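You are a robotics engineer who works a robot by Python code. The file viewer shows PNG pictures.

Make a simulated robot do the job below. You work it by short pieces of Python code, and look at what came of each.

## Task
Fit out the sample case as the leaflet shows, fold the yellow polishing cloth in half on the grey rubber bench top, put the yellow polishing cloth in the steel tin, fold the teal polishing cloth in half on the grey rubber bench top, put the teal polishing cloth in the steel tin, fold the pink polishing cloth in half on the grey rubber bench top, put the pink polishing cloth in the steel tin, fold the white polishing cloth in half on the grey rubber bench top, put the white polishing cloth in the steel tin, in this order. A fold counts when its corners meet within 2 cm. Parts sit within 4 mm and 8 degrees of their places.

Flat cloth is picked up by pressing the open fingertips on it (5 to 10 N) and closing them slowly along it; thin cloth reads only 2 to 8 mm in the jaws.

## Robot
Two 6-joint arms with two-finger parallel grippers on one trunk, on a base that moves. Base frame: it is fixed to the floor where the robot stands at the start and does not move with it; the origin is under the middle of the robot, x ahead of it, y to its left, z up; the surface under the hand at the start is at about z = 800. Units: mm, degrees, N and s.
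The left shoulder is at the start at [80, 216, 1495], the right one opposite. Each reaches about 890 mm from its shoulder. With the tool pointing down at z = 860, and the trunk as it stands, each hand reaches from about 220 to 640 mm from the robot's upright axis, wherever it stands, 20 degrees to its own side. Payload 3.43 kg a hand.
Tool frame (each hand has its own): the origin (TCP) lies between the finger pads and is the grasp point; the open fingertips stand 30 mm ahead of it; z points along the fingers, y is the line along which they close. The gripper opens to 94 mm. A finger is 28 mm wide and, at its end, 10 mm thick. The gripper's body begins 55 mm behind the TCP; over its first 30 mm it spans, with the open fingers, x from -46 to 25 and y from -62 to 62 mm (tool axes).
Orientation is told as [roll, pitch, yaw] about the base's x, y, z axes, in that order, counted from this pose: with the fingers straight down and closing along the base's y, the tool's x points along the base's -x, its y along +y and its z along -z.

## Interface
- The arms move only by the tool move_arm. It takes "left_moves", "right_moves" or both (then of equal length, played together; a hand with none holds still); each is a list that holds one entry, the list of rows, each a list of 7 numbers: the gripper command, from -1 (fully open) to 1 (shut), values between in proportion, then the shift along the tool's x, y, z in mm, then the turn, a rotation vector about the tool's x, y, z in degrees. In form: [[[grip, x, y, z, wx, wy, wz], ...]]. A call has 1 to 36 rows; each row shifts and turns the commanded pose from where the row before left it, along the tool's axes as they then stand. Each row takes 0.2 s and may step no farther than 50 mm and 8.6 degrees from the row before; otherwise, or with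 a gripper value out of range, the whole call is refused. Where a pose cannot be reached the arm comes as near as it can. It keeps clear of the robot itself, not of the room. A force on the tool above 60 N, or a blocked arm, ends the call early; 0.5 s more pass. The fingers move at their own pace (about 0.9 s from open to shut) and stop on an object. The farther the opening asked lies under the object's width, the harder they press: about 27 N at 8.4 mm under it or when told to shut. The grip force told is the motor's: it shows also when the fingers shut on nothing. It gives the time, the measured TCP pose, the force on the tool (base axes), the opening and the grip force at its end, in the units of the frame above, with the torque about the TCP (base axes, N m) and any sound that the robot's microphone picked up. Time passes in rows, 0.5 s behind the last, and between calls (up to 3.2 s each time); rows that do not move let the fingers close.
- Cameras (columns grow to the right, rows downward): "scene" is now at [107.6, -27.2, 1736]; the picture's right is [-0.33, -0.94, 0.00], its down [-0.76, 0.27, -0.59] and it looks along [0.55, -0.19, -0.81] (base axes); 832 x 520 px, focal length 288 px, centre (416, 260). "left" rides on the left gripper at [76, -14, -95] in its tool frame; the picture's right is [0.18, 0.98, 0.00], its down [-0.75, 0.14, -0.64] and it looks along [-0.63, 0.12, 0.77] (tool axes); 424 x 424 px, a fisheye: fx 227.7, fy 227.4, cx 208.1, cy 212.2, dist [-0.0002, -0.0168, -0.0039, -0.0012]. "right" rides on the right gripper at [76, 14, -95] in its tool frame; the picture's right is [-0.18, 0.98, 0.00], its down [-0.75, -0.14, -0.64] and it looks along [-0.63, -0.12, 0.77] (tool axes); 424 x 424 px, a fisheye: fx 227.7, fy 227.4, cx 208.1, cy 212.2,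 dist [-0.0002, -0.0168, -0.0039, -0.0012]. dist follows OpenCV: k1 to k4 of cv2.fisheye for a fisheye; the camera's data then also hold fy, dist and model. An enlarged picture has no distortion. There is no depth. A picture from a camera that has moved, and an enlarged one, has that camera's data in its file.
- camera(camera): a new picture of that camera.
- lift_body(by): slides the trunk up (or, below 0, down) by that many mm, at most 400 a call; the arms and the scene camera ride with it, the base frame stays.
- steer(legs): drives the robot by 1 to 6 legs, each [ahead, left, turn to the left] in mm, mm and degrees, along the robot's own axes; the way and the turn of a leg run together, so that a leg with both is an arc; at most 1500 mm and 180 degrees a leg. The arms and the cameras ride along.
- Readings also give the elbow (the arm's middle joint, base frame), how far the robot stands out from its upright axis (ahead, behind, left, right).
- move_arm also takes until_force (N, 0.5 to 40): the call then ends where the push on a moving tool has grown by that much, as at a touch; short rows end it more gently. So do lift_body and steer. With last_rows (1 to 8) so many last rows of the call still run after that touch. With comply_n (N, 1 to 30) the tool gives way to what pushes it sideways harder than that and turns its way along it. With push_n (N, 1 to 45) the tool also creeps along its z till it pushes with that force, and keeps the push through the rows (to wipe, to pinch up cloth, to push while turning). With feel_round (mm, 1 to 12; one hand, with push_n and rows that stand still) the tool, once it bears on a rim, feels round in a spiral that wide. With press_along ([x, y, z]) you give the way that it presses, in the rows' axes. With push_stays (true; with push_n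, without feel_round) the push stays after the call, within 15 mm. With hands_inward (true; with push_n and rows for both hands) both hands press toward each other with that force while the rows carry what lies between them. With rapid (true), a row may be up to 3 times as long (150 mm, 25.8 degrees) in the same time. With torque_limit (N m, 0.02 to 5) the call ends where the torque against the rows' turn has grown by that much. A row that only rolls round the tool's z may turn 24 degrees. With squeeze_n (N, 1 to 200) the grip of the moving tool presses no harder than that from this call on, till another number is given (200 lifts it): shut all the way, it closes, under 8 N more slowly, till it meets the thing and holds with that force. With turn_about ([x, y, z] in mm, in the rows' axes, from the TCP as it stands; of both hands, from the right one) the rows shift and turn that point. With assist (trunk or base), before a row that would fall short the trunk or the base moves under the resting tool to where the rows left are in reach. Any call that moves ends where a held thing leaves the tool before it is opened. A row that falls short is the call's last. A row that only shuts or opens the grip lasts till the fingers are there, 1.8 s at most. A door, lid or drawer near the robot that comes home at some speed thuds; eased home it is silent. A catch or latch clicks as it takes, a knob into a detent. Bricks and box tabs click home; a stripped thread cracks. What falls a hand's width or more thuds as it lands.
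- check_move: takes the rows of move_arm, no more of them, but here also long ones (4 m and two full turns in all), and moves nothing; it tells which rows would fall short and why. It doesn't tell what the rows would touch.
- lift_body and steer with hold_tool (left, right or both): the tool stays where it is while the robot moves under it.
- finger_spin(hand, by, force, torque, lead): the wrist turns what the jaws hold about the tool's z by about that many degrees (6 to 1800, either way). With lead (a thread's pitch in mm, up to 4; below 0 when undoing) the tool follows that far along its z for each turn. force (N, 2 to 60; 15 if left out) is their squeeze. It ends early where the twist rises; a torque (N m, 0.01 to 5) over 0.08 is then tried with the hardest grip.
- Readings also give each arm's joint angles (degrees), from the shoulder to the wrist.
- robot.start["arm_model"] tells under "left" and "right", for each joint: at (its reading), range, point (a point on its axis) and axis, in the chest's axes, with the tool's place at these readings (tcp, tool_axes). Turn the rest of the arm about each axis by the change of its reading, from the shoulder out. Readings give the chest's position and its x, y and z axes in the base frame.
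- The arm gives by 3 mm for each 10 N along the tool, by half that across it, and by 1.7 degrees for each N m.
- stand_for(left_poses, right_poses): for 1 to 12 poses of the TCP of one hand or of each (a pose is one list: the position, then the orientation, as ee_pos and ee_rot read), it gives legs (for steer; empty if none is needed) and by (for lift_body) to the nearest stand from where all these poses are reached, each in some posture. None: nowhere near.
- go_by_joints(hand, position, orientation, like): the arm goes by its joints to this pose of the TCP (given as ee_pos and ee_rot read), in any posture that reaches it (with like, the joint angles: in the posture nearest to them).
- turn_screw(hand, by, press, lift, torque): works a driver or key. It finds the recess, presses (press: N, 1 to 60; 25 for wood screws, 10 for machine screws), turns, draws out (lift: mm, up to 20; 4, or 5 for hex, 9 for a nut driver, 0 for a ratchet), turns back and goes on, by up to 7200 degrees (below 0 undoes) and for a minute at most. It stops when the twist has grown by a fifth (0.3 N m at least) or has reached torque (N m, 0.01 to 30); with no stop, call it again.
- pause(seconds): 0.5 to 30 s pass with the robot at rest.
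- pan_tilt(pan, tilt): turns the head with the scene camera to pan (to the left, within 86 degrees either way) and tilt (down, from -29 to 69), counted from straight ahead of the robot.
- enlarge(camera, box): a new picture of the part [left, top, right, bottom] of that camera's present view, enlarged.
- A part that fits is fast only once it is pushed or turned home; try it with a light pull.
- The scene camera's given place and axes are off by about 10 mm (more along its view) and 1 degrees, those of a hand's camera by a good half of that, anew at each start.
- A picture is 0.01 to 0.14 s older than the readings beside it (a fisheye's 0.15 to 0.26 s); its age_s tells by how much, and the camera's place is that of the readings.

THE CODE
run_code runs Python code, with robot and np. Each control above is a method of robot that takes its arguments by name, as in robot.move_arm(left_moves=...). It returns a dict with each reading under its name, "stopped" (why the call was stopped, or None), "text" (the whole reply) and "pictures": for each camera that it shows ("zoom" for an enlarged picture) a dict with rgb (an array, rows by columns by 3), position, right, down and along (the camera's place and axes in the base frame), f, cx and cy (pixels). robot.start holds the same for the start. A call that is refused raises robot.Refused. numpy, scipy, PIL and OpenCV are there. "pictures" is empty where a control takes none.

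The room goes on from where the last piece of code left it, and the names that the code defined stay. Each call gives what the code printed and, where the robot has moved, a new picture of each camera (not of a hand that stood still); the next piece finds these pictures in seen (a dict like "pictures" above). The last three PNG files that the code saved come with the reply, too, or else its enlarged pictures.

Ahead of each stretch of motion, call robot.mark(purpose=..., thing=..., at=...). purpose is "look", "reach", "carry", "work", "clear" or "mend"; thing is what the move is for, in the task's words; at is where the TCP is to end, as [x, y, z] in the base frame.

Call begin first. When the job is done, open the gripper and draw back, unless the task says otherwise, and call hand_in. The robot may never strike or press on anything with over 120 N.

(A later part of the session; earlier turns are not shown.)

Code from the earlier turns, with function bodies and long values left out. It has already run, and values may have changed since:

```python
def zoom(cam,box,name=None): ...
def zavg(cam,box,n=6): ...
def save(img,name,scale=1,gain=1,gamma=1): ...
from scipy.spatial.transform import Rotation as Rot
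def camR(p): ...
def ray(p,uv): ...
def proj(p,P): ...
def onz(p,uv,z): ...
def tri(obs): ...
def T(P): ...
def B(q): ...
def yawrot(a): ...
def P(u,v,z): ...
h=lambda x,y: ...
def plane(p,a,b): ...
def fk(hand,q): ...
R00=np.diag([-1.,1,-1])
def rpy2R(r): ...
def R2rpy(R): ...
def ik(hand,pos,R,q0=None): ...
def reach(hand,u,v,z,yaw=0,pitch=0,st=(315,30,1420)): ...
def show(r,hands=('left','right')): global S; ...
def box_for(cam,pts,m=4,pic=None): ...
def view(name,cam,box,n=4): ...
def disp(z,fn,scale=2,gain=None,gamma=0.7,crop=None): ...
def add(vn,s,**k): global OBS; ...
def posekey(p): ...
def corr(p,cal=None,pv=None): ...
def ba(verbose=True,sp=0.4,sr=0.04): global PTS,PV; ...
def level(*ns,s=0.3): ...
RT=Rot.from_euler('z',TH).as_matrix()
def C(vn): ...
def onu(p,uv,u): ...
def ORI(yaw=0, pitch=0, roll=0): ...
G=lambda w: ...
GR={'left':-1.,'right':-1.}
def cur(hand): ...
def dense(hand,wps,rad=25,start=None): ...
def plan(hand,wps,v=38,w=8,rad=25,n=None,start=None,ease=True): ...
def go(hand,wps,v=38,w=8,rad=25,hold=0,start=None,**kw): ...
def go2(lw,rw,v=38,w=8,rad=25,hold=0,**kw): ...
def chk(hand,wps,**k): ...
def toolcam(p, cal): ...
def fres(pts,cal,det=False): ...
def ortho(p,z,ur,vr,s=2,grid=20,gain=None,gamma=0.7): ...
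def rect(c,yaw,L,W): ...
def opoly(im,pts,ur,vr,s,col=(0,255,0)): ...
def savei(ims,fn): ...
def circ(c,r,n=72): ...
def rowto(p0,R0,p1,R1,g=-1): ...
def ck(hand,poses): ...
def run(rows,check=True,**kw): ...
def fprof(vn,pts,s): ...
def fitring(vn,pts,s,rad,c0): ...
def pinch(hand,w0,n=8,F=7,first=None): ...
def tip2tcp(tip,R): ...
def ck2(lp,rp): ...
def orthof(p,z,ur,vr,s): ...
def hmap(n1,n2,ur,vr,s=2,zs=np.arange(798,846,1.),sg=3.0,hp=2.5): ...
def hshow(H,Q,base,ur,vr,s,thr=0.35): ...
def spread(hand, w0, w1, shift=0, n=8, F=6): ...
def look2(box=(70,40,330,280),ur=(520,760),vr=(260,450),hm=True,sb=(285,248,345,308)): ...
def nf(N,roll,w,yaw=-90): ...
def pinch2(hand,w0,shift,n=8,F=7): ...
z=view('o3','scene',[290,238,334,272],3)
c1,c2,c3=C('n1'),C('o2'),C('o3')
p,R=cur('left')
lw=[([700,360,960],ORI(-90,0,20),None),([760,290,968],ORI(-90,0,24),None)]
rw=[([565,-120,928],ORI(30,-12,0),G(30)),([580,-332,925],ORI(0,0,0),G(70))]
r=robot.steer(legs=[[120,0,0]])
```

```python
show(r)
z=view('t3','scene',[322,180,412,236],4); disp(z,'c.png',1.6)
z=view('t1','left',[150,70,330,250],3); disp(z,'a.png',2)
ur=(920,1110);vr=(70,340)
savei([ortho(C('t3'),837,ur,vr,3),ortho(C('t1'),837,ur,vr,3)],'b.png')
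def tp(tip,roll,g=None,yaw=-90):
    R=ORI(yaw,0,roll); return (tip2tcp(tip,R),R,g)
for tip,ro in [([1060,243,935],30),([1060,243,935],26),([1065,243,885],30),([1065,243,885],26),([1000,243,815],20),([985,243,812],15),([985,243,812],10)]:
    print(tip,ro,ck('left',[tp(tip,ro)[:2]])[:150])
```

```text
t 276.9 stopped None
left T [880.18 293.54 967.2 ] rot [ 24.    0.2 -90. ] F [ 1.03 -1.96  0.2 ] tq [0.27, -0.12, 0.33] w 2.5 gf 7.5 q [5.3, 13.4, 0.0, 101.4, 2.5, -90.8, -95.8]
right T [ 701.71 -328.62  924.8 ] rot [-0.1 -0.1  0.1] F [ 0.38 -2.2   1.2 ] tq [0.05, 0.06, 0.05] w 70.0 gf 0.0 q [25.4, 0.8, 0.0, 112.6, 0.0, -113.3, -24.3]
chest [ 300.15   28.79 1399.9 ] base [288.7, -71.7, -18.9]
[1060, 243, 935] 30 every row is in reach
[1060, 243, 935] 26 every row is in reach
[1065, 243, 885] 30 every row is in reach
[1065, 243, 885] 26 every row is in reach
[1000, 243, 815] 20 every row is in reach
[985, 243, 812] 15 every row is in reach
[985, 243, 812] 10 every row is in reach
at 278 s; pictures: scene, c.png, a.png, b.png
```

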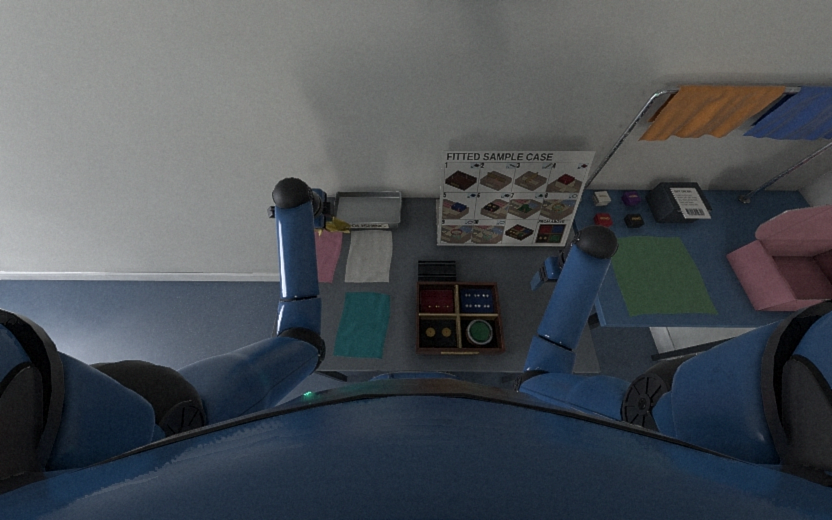

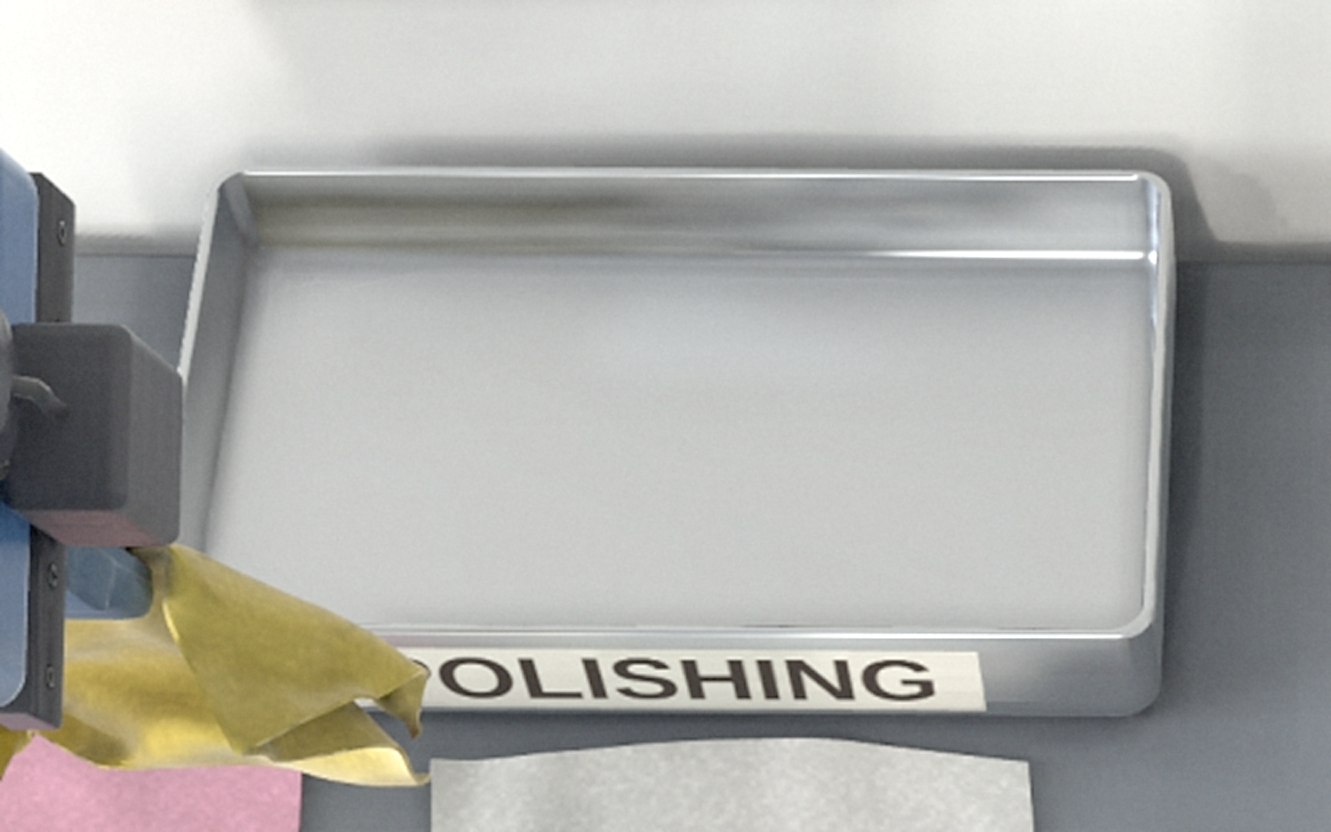

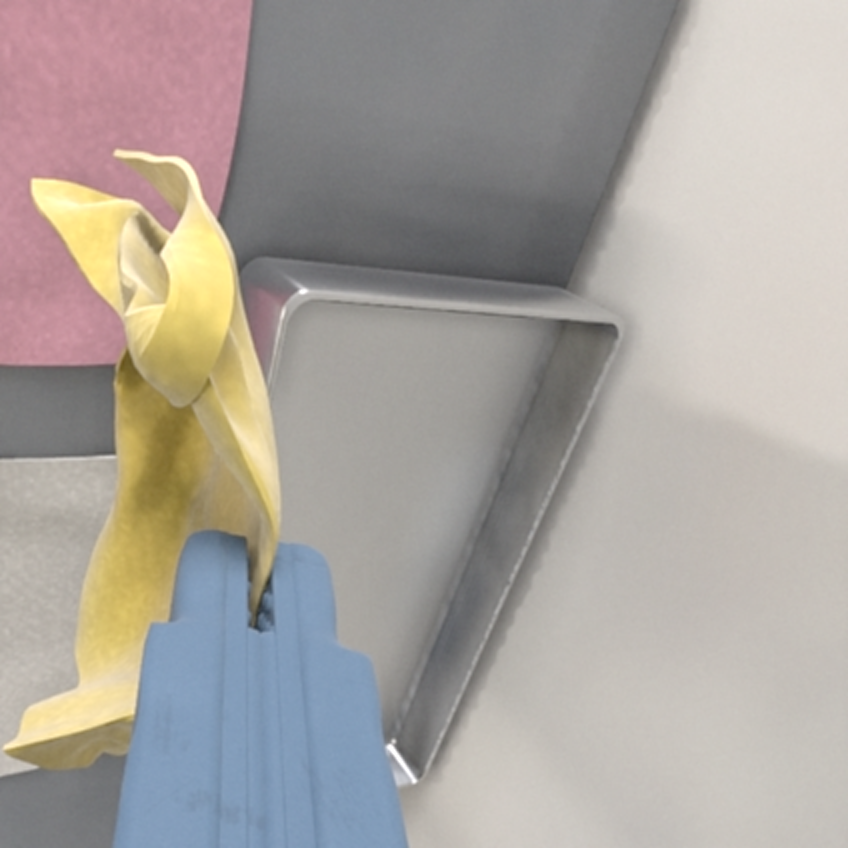

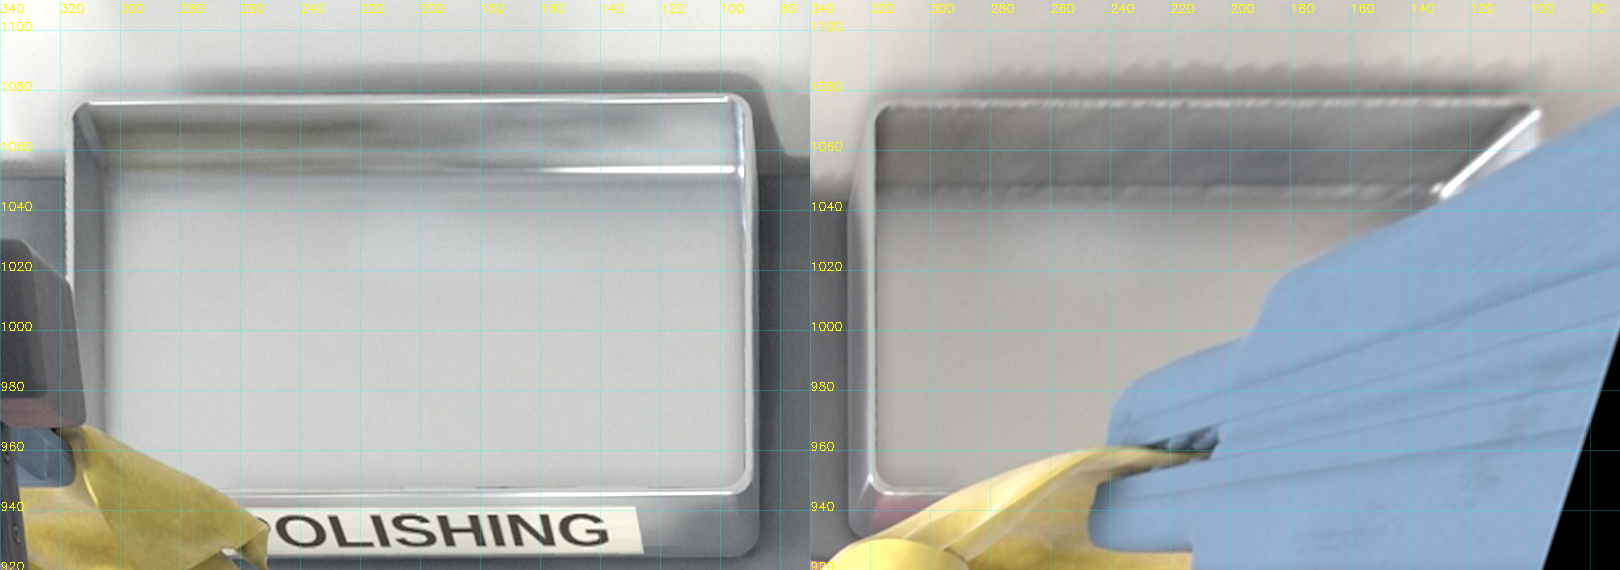

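```python
wp1=[tp([1000,245,942],28),tp([1057,238,925],31),tp([1057,238,896],31)]
wp2=[tp([1044,238,870],27),tp([1014,238,840],20),tp([990,238,818],13)]
robot.mark(purpose='carry',thing='yellow polishing cloth',at=P(*wp2[-1][0]))
r=go('left',wp1,v=24,rad=25)
z=view('n1','left',[100,50,320,270],1); i1=disp(z,'a.png',2)
r=go('left',wp2,v=11,rad=20,hold=1)
z=view('t1','left',[110,50,350,290],2); i2=disp(z,'a.png',2)
savei([i1,i2],'a.png')
z=view('t3','scene',[322,180,412,236],3); disp(z,'c.png',1.6)
ur=(920,1110);vr=(130,340)
savei([ortho(C('t3'),808,ur,vr,3.5),ortho(C('t1'),808,ur,vr,3.5)],'b.png')
```

```text
t 279.8 stopped None
left T [1041.27  237.78  923.6 ] rot [ 31.2  -0.1 -89.9] F [ 1.29 -2.08  0.7 ] tq [0.48, 0.2, 0.08] w 2.5 gf 7.4 q [-2.0, 35.9, 0.0, 55.6, -0.5, -60.3, -88.9]
chest [ 298.6    28.97 1399.9 ] base [288.6, -71.7, -18.9]
left joints allow a turn about the tool's z of [80.0, -260.0]
t 282.8 stopped None
left T [981.71 238.55 846.  ] rot [ 13.    0.1 -89.9] F [ 1.84 -0.08  1.1 ] tq [0.21, 0.09, 0.09] w 2.5 gf 7.6 q [-1.9, 38.8, 0.0, 40.7, -0.3, -66.4, -89.0]
chest [ 298.67   28.79 1399.9 ] base [288.6, -71.7, -18.9]
left joints allow a turn about the tool's z of [80.0, -260.0]
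at 283 s; pictures: scene, left, a.png, c.png, b.png
```

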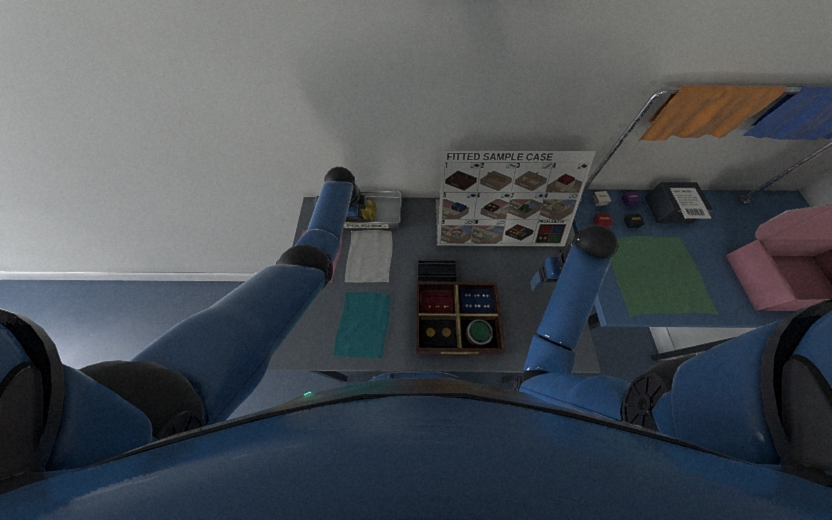

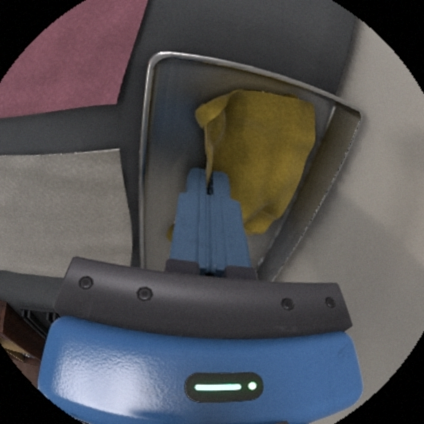

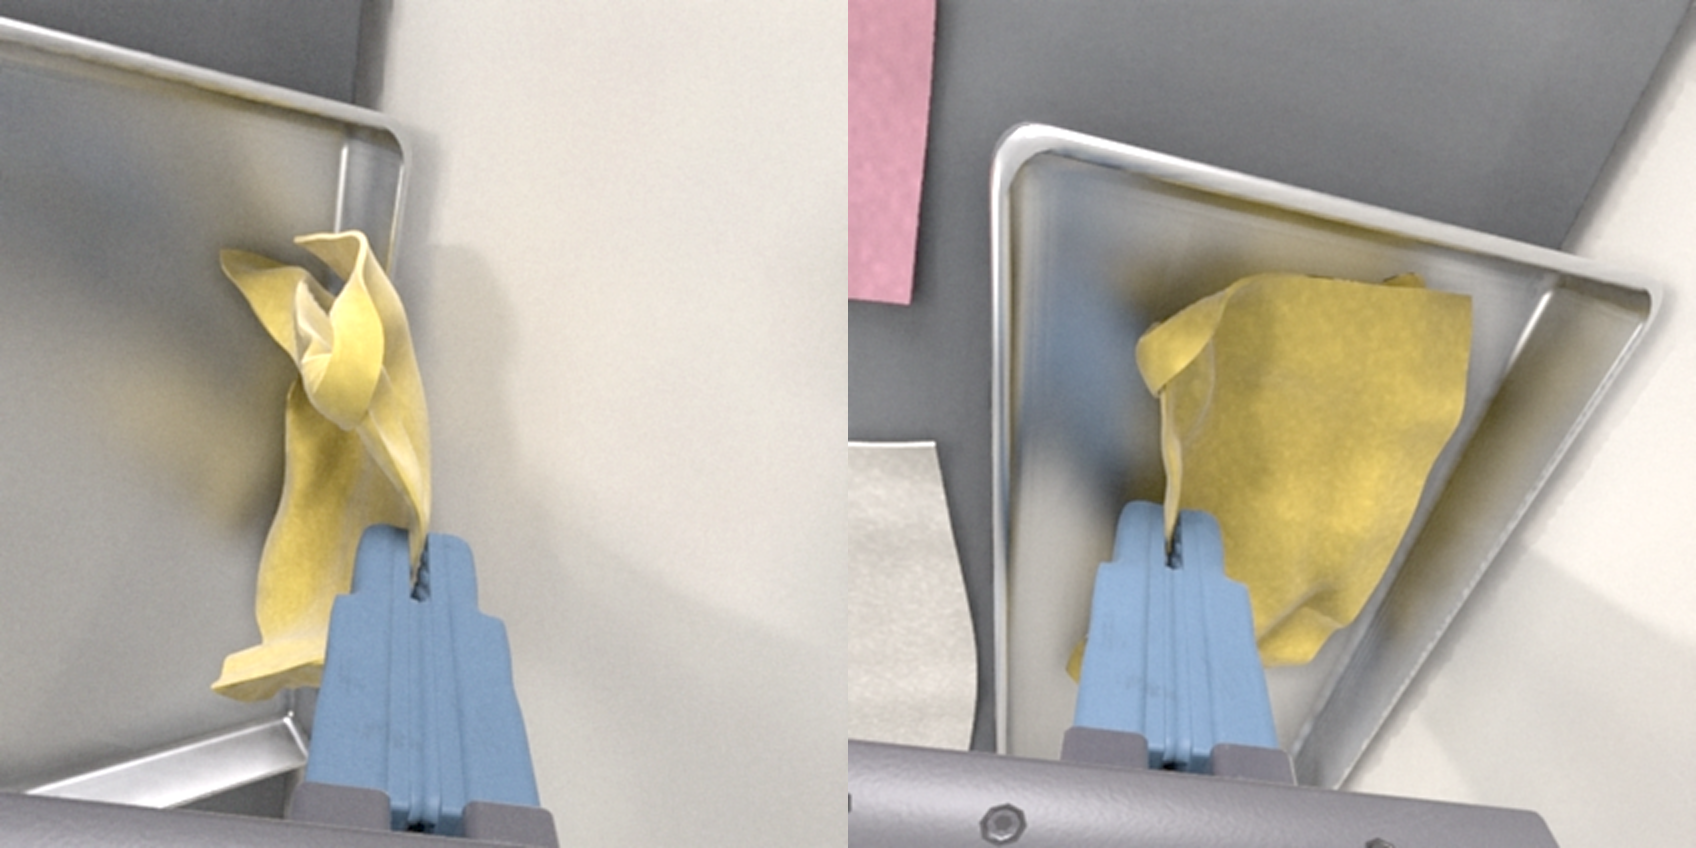

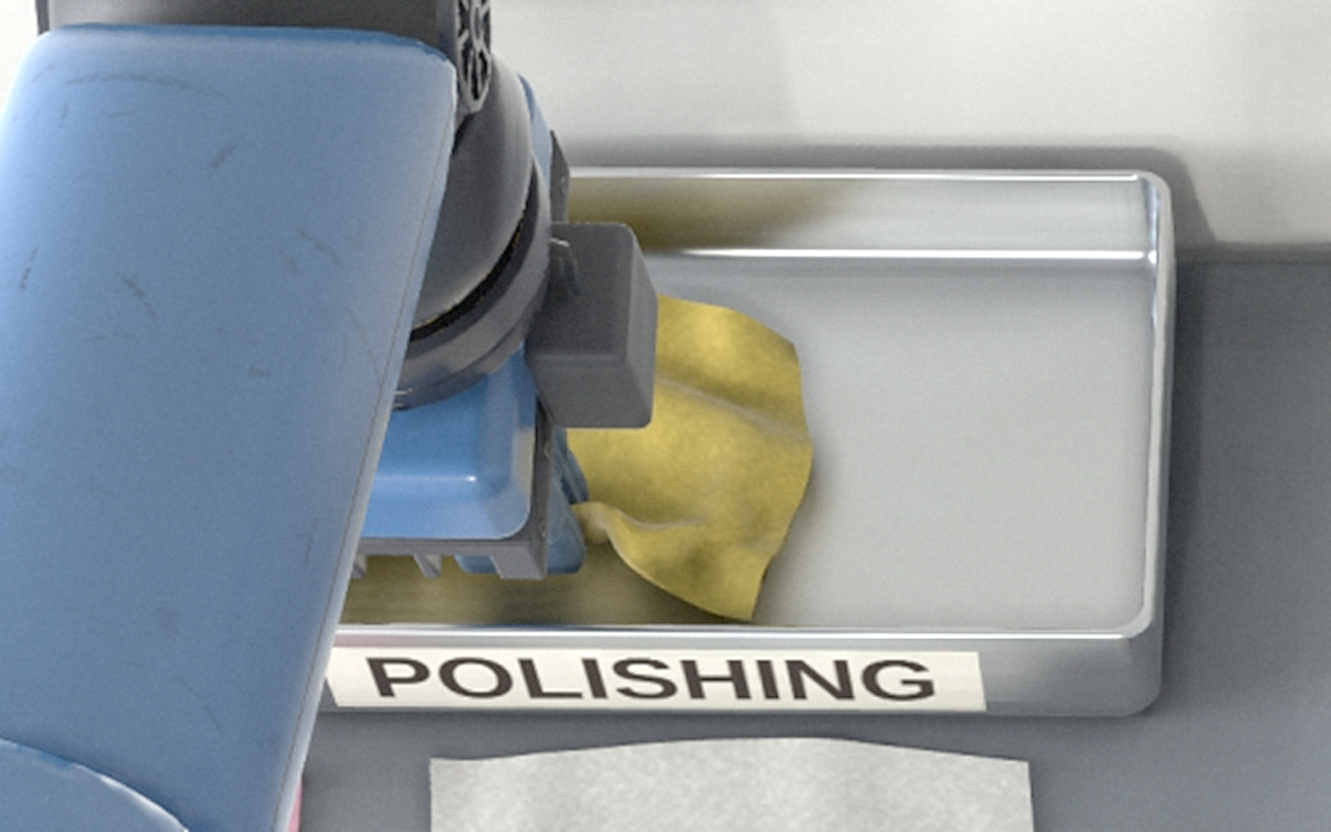

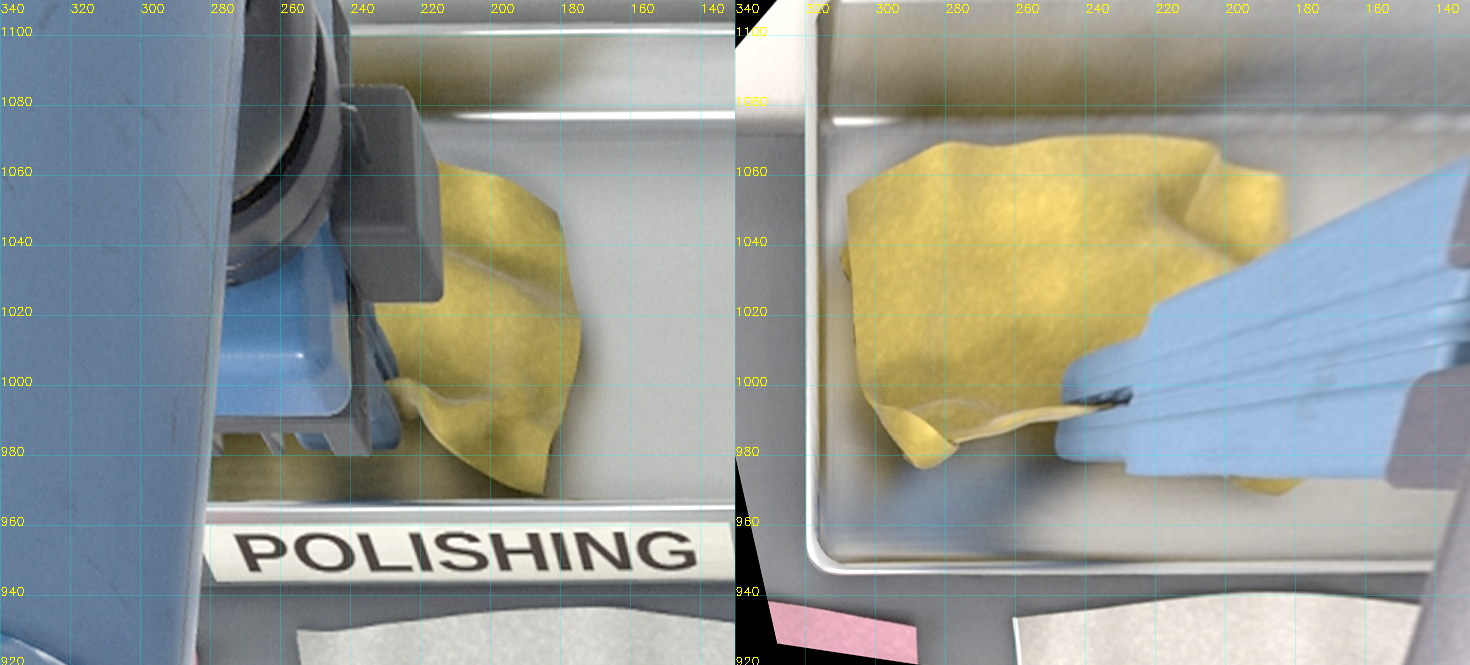

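```python
z=view('t1','left',[255,72,325,132],8); i2=disp(z,'a.png',2,gamma=0.6)
z=view('t3','scene',[360,190,390,228],6); disp(z,'c.png',1.5)
```

```text
at 283 s; pictures: a.png, c.png
```

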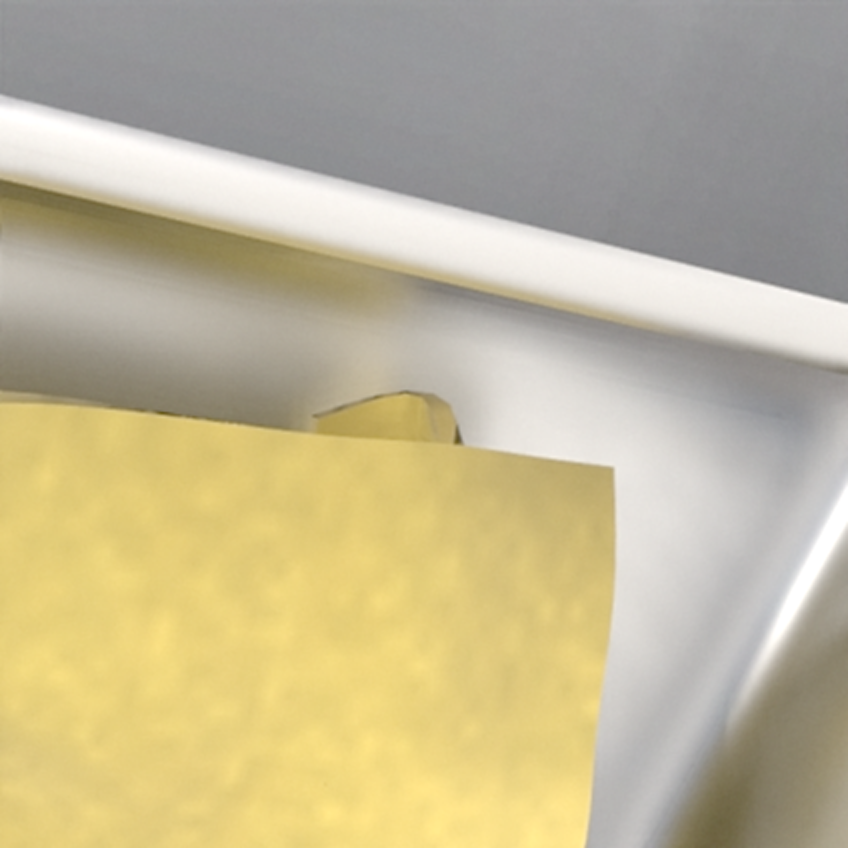

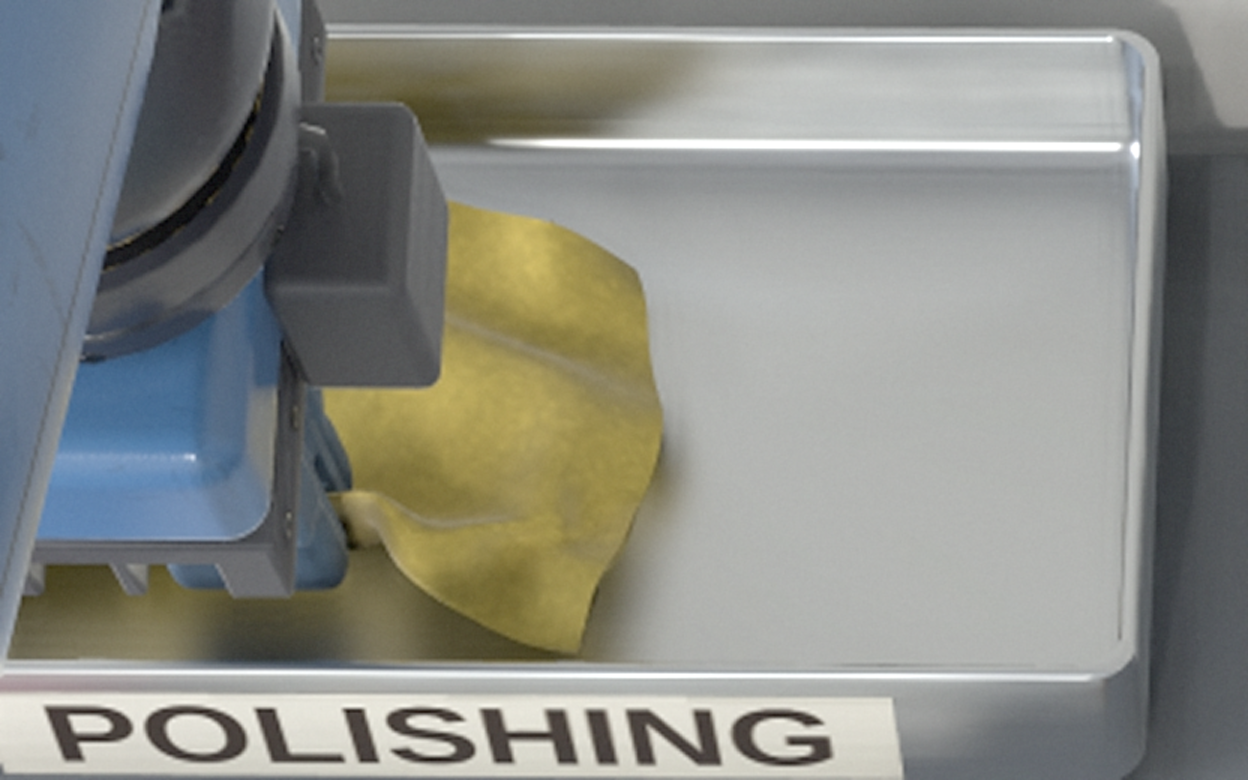

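```python
z=view('t4','left',[225,190,295,250],8); i2=disp(z,'a.png',2,gamma=0.6)
z=view('t5','scene',[362,193,384,209],10); disp(z,'c.png',1.5)
```

```text
at 283 s; pictures: a.png, c.png
```

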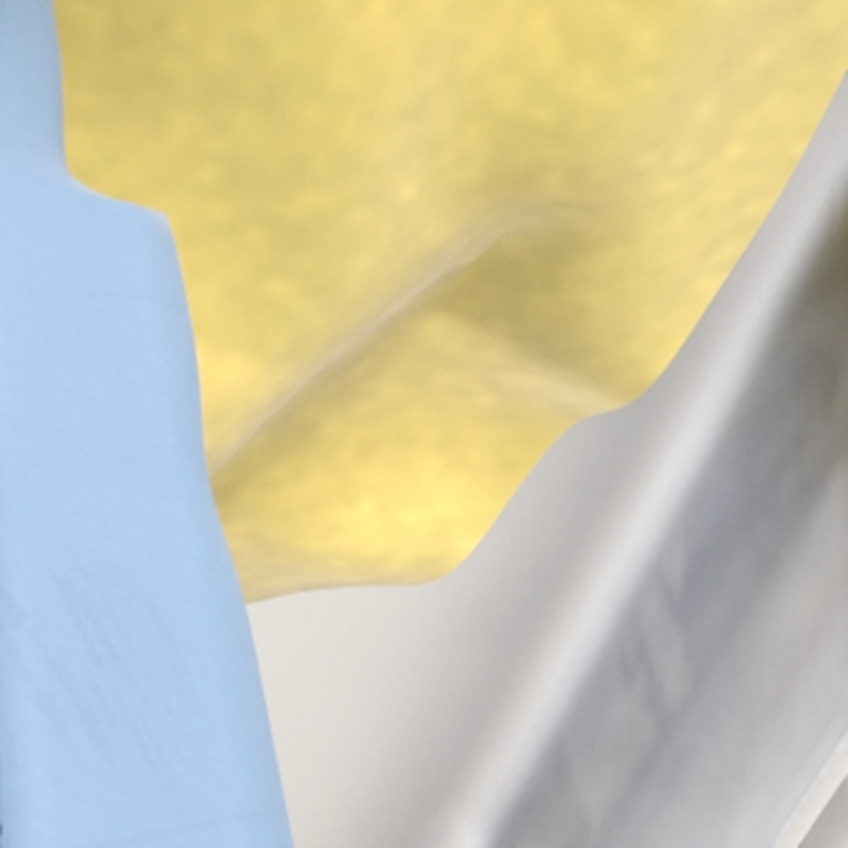

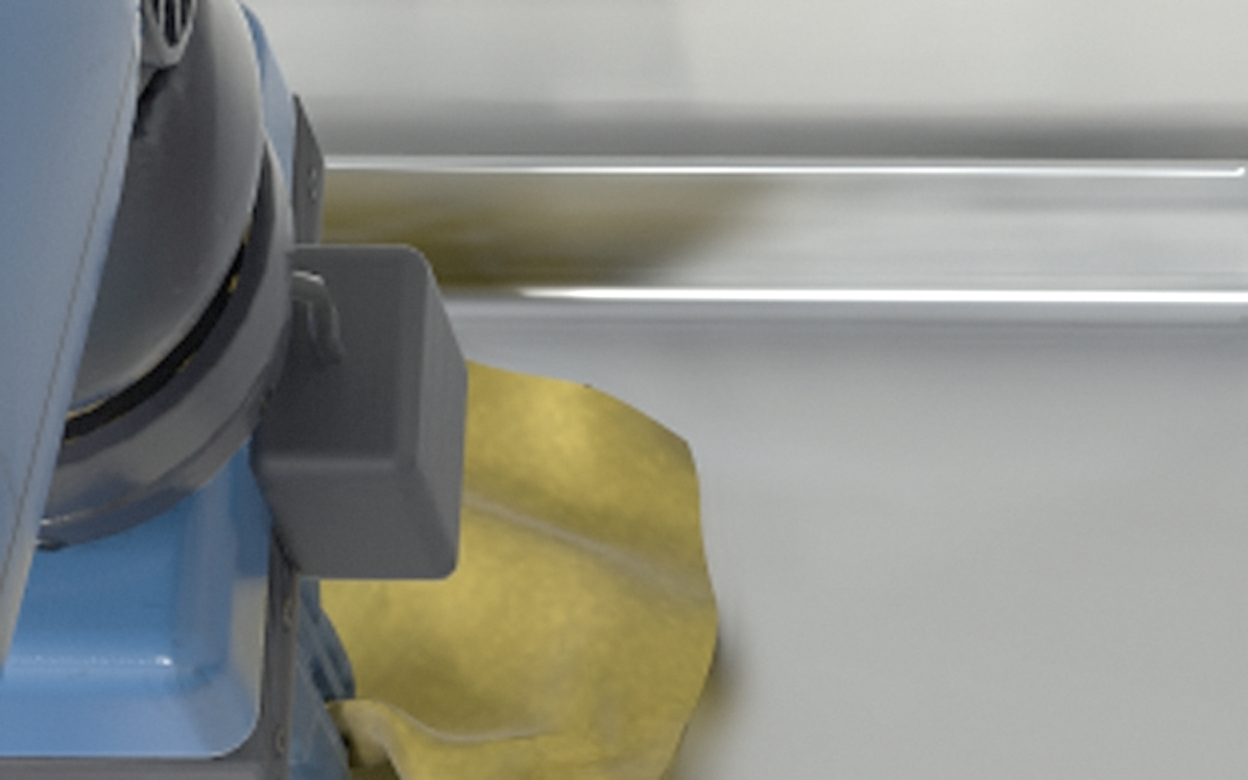

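```python
wp=[tp([988,238,862],14),tp([980,238,903],16),tp([997,238,884],18),tp([1022,238,850],21),tp([1040,238,822],23)]
robot.mark(purpose='mend',thing='yellow polishing cloth',at=P(*wp[-1][0]))
r=go('left',wp[:2],v=13,rad=15,hold=1)
z=view('n1','left',[100,50,320,270],1); i1=disp(z,'a.png',2)
r=go('left',wp[2:],v=11,rad=20,hold=1)
z=view('t1','left',[60,50,300,290],2); i2=disp(z,'a.png',2)
savei([i1,i2],'a.png')
z=view('t3','scene',[322,180,412,236],3); disp(z,'c.png',1.6)
savei([ortho(C('t3'),808,ur,vr,3.5),ortho(C('t1'),808,ur,vr,3.5)],'b.png')
```

```text
t 285.1 stopped None
left T [972.74 238.05 932.7 ] rot [ 15.6   0.1 -90.3] F [ 0.5  -2.26 -0.9 ] tq [0.35, -0.06, 0.02] w 2.5 gf 7.7 q [-2.0, 32.1, 0.0, 67.6, -0.3, -84.2, -89.5]
chest [ 298.67   28.79 1399.9 ] base [288.6, -71.7, -18.9]
left joints allow a turn about the tool's z of [80.0, -260.0]
t 288.3 stopped None
left T [1029.11  238.14  849.9 ] rot [ 23.1  -0.1 -89.9] F [ 1.85 -1.56 -0.2 ] tq [0.48, 0.1, 0.2] w 2.5 gf 8.3 q [-1.9, 45.1, 0.0, 27.3, -0.3, -49.2, -89.0]
chest [ 298.79   28.73 1399.9 ] base [288.6, -71.7, -18.9]
left joints allow a turn about the tool's z of [80.0, -260.0]
at 288 s; pictures: scene, left, a.png, c.png, b.png
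```

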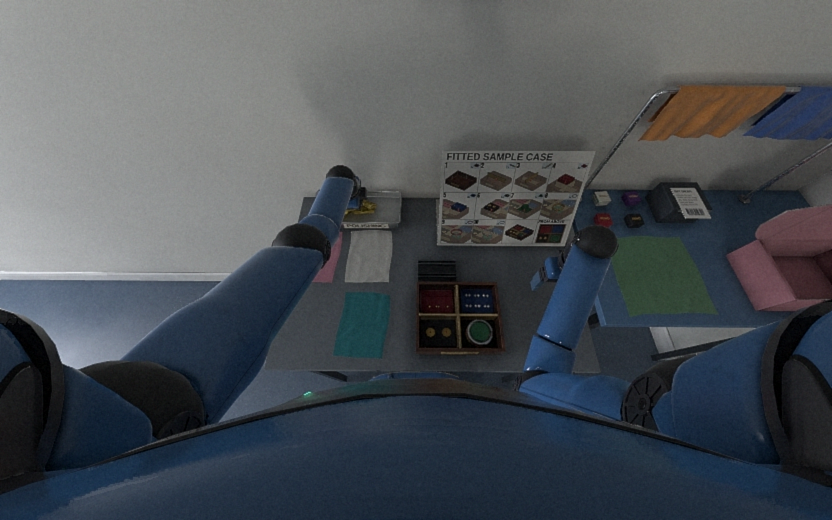

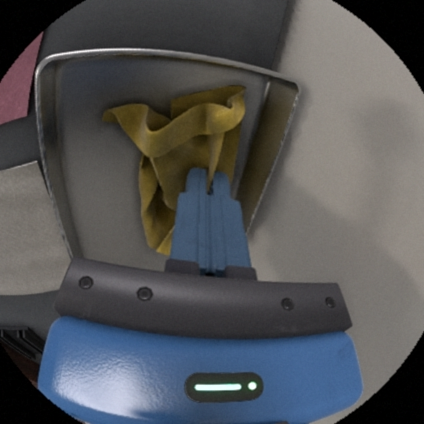

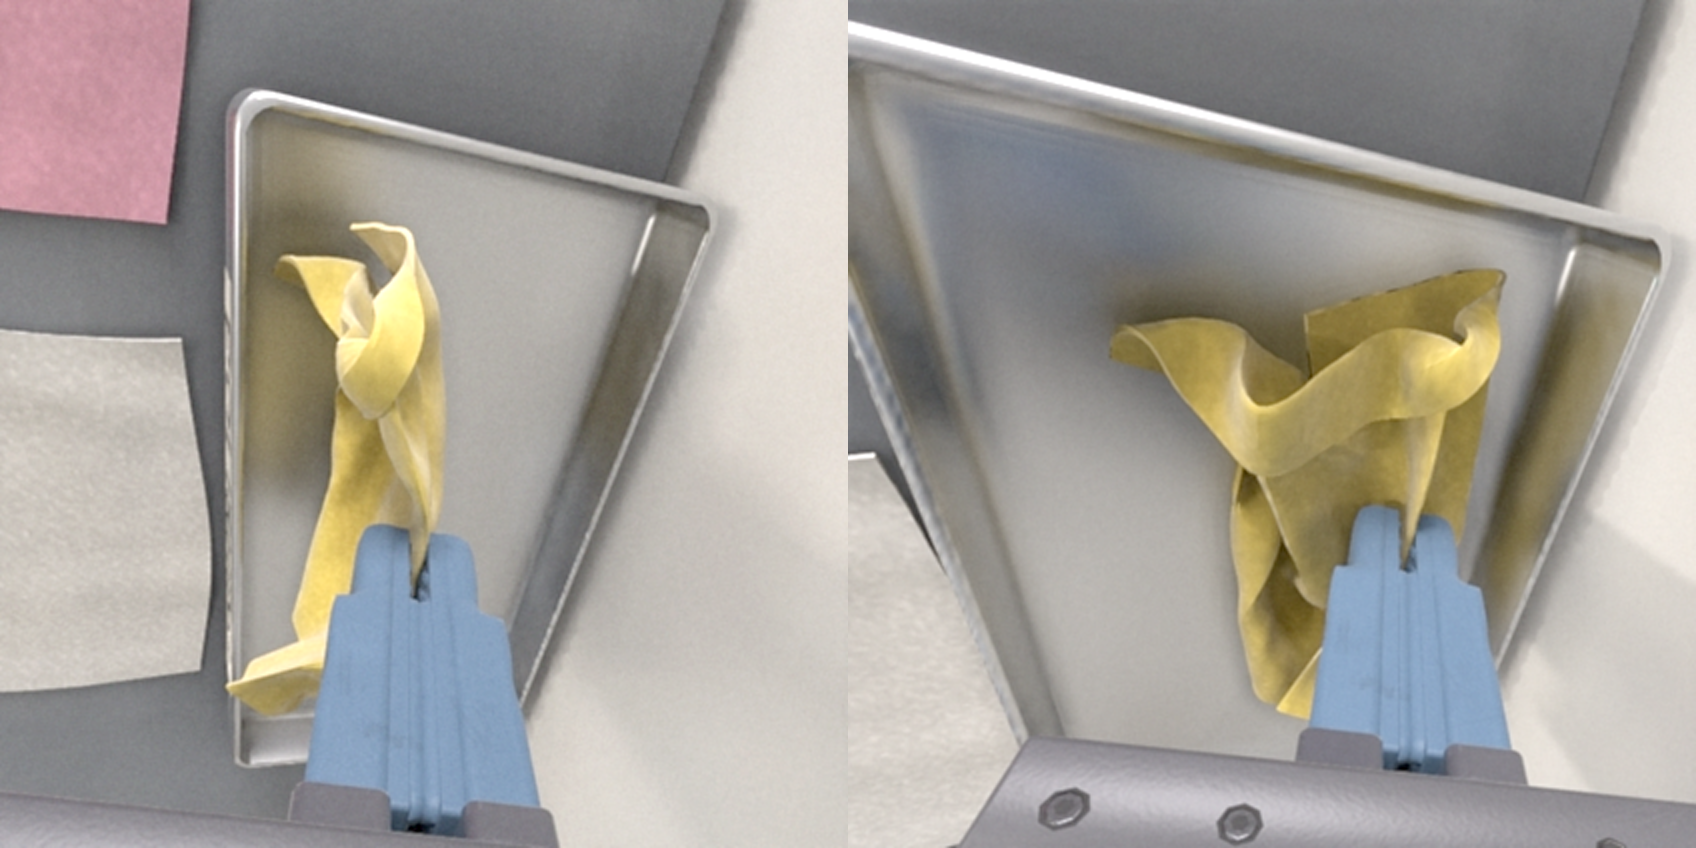

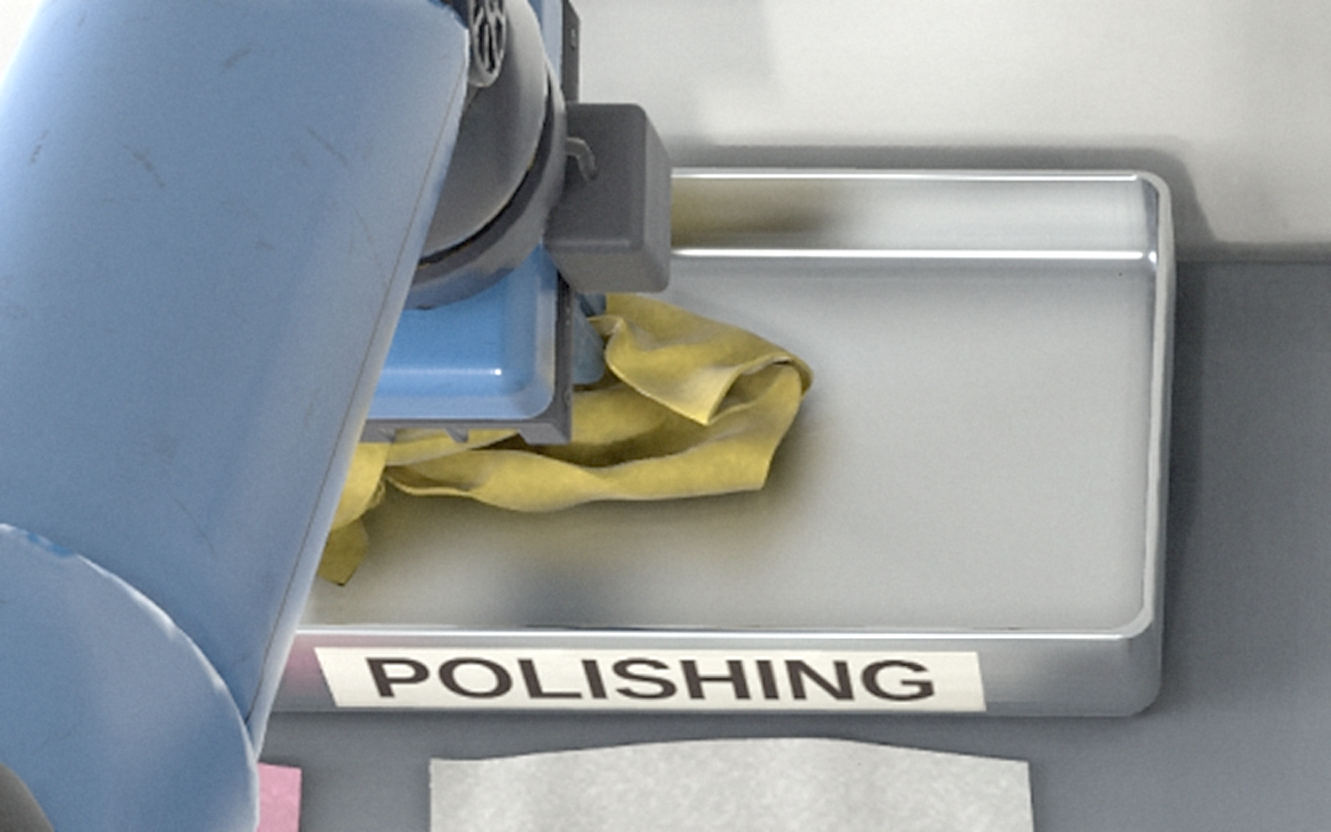

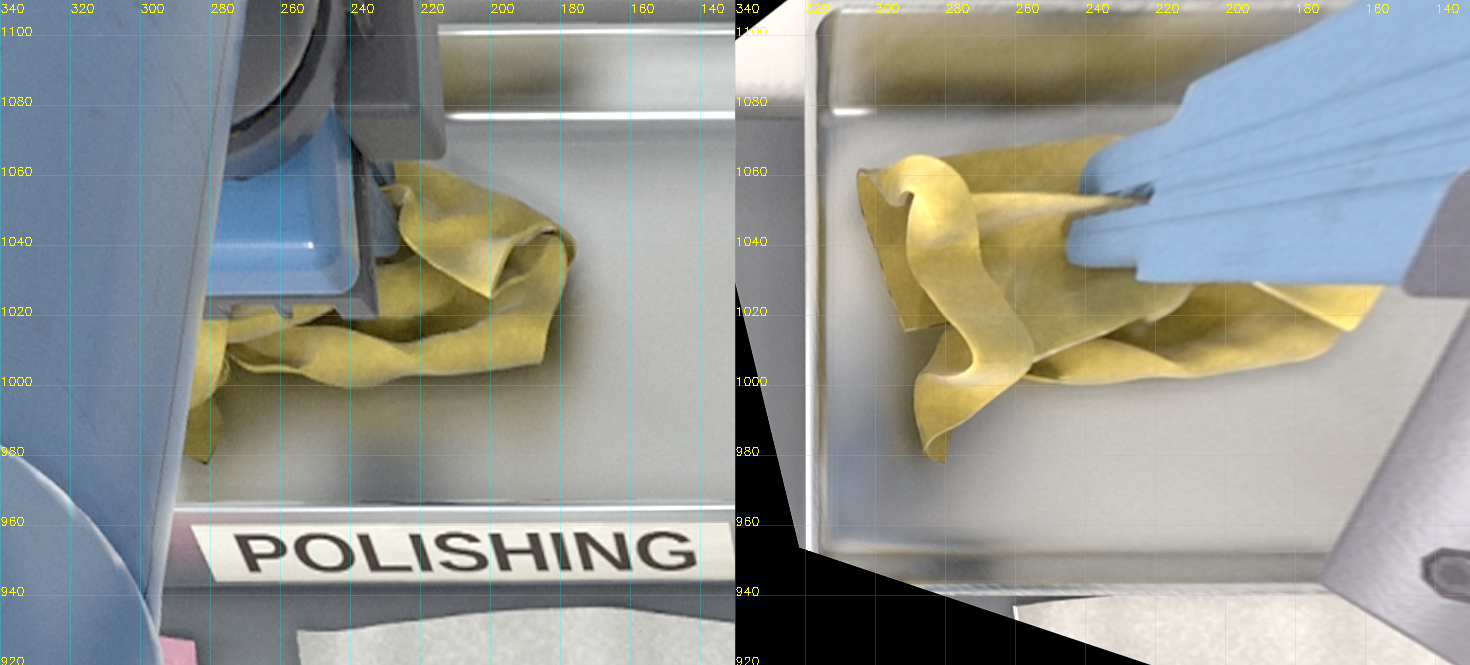

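```python
wp=[tp([1030,238,870],23),tp([1012,238,932],22)]
robot.mark(purpose='mend',thing='yellow polishing cloth',at=P(*wp[-1][0]))
r=go('left',wp,v=16,rad=15,hold=3)
z=view('t1','left',[100,50,320,270],2); i2=disp(z,'a.png',2)
z=view('t3','scene',[322,180,392,226],3); disp(z,'c.png',1.6)
def fwd(yaw,lean):
    # tool turned by yaw about its axis, fingers leaning forward (+u) by lean
    return RT@Rot.from_euler('y',-lean,degrees=True).as_matrix()@Rot.from_euler('z',yaw,degrees=True).as_matrix()@R00
print(np.abs(fwd(-90,20)-ORI(-90,0,20)).max(),np.abs(fwd(90,20)-ORI(90,0,-20)).max())
def tq(tip,yaw,lean,g=None):
    R=fwd(yaw,lean); return (tip2tcp(tip,R),R,g)
wp=[tq([960,238,938],-10,18),tq([905,245,935],90,16),tq([925,248,868],90,12),tq([990,248,858],90,18),tq([1045,248,825],90,25)]
chk('left',wp[:2],v=20,w=8.4); print(ck('left',[w[:2] for w in wp]))
```

```text
t 290.7 stopped None
left T [999.78 238.32 959.2 ] rot [ 22.2  -0.1 -89.9] F [ 1.33 -1.32 -1.  ] tq [0.21, 0.06, -0.04] w 2.5 gf 7.0 q [-1.9, 33.3, 0.0, 69.1, -0.2, -80.1, -89.1]
chest [ 298.67   28.79 1399.9 ] base [288.6, -71.7, -18.9]
left_mean force [0.7, -1.6, -0.91]
right_mean force [0.19, -1.61, 0.48]
left joints allow a turn about the tool's z of [80.0, -260.0]
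7.594372760115067e-17 1.1102230246251565e-16
every row is in reach
every row is in reach
at 292 s; pictures: scene, left, a.png, c.png
```

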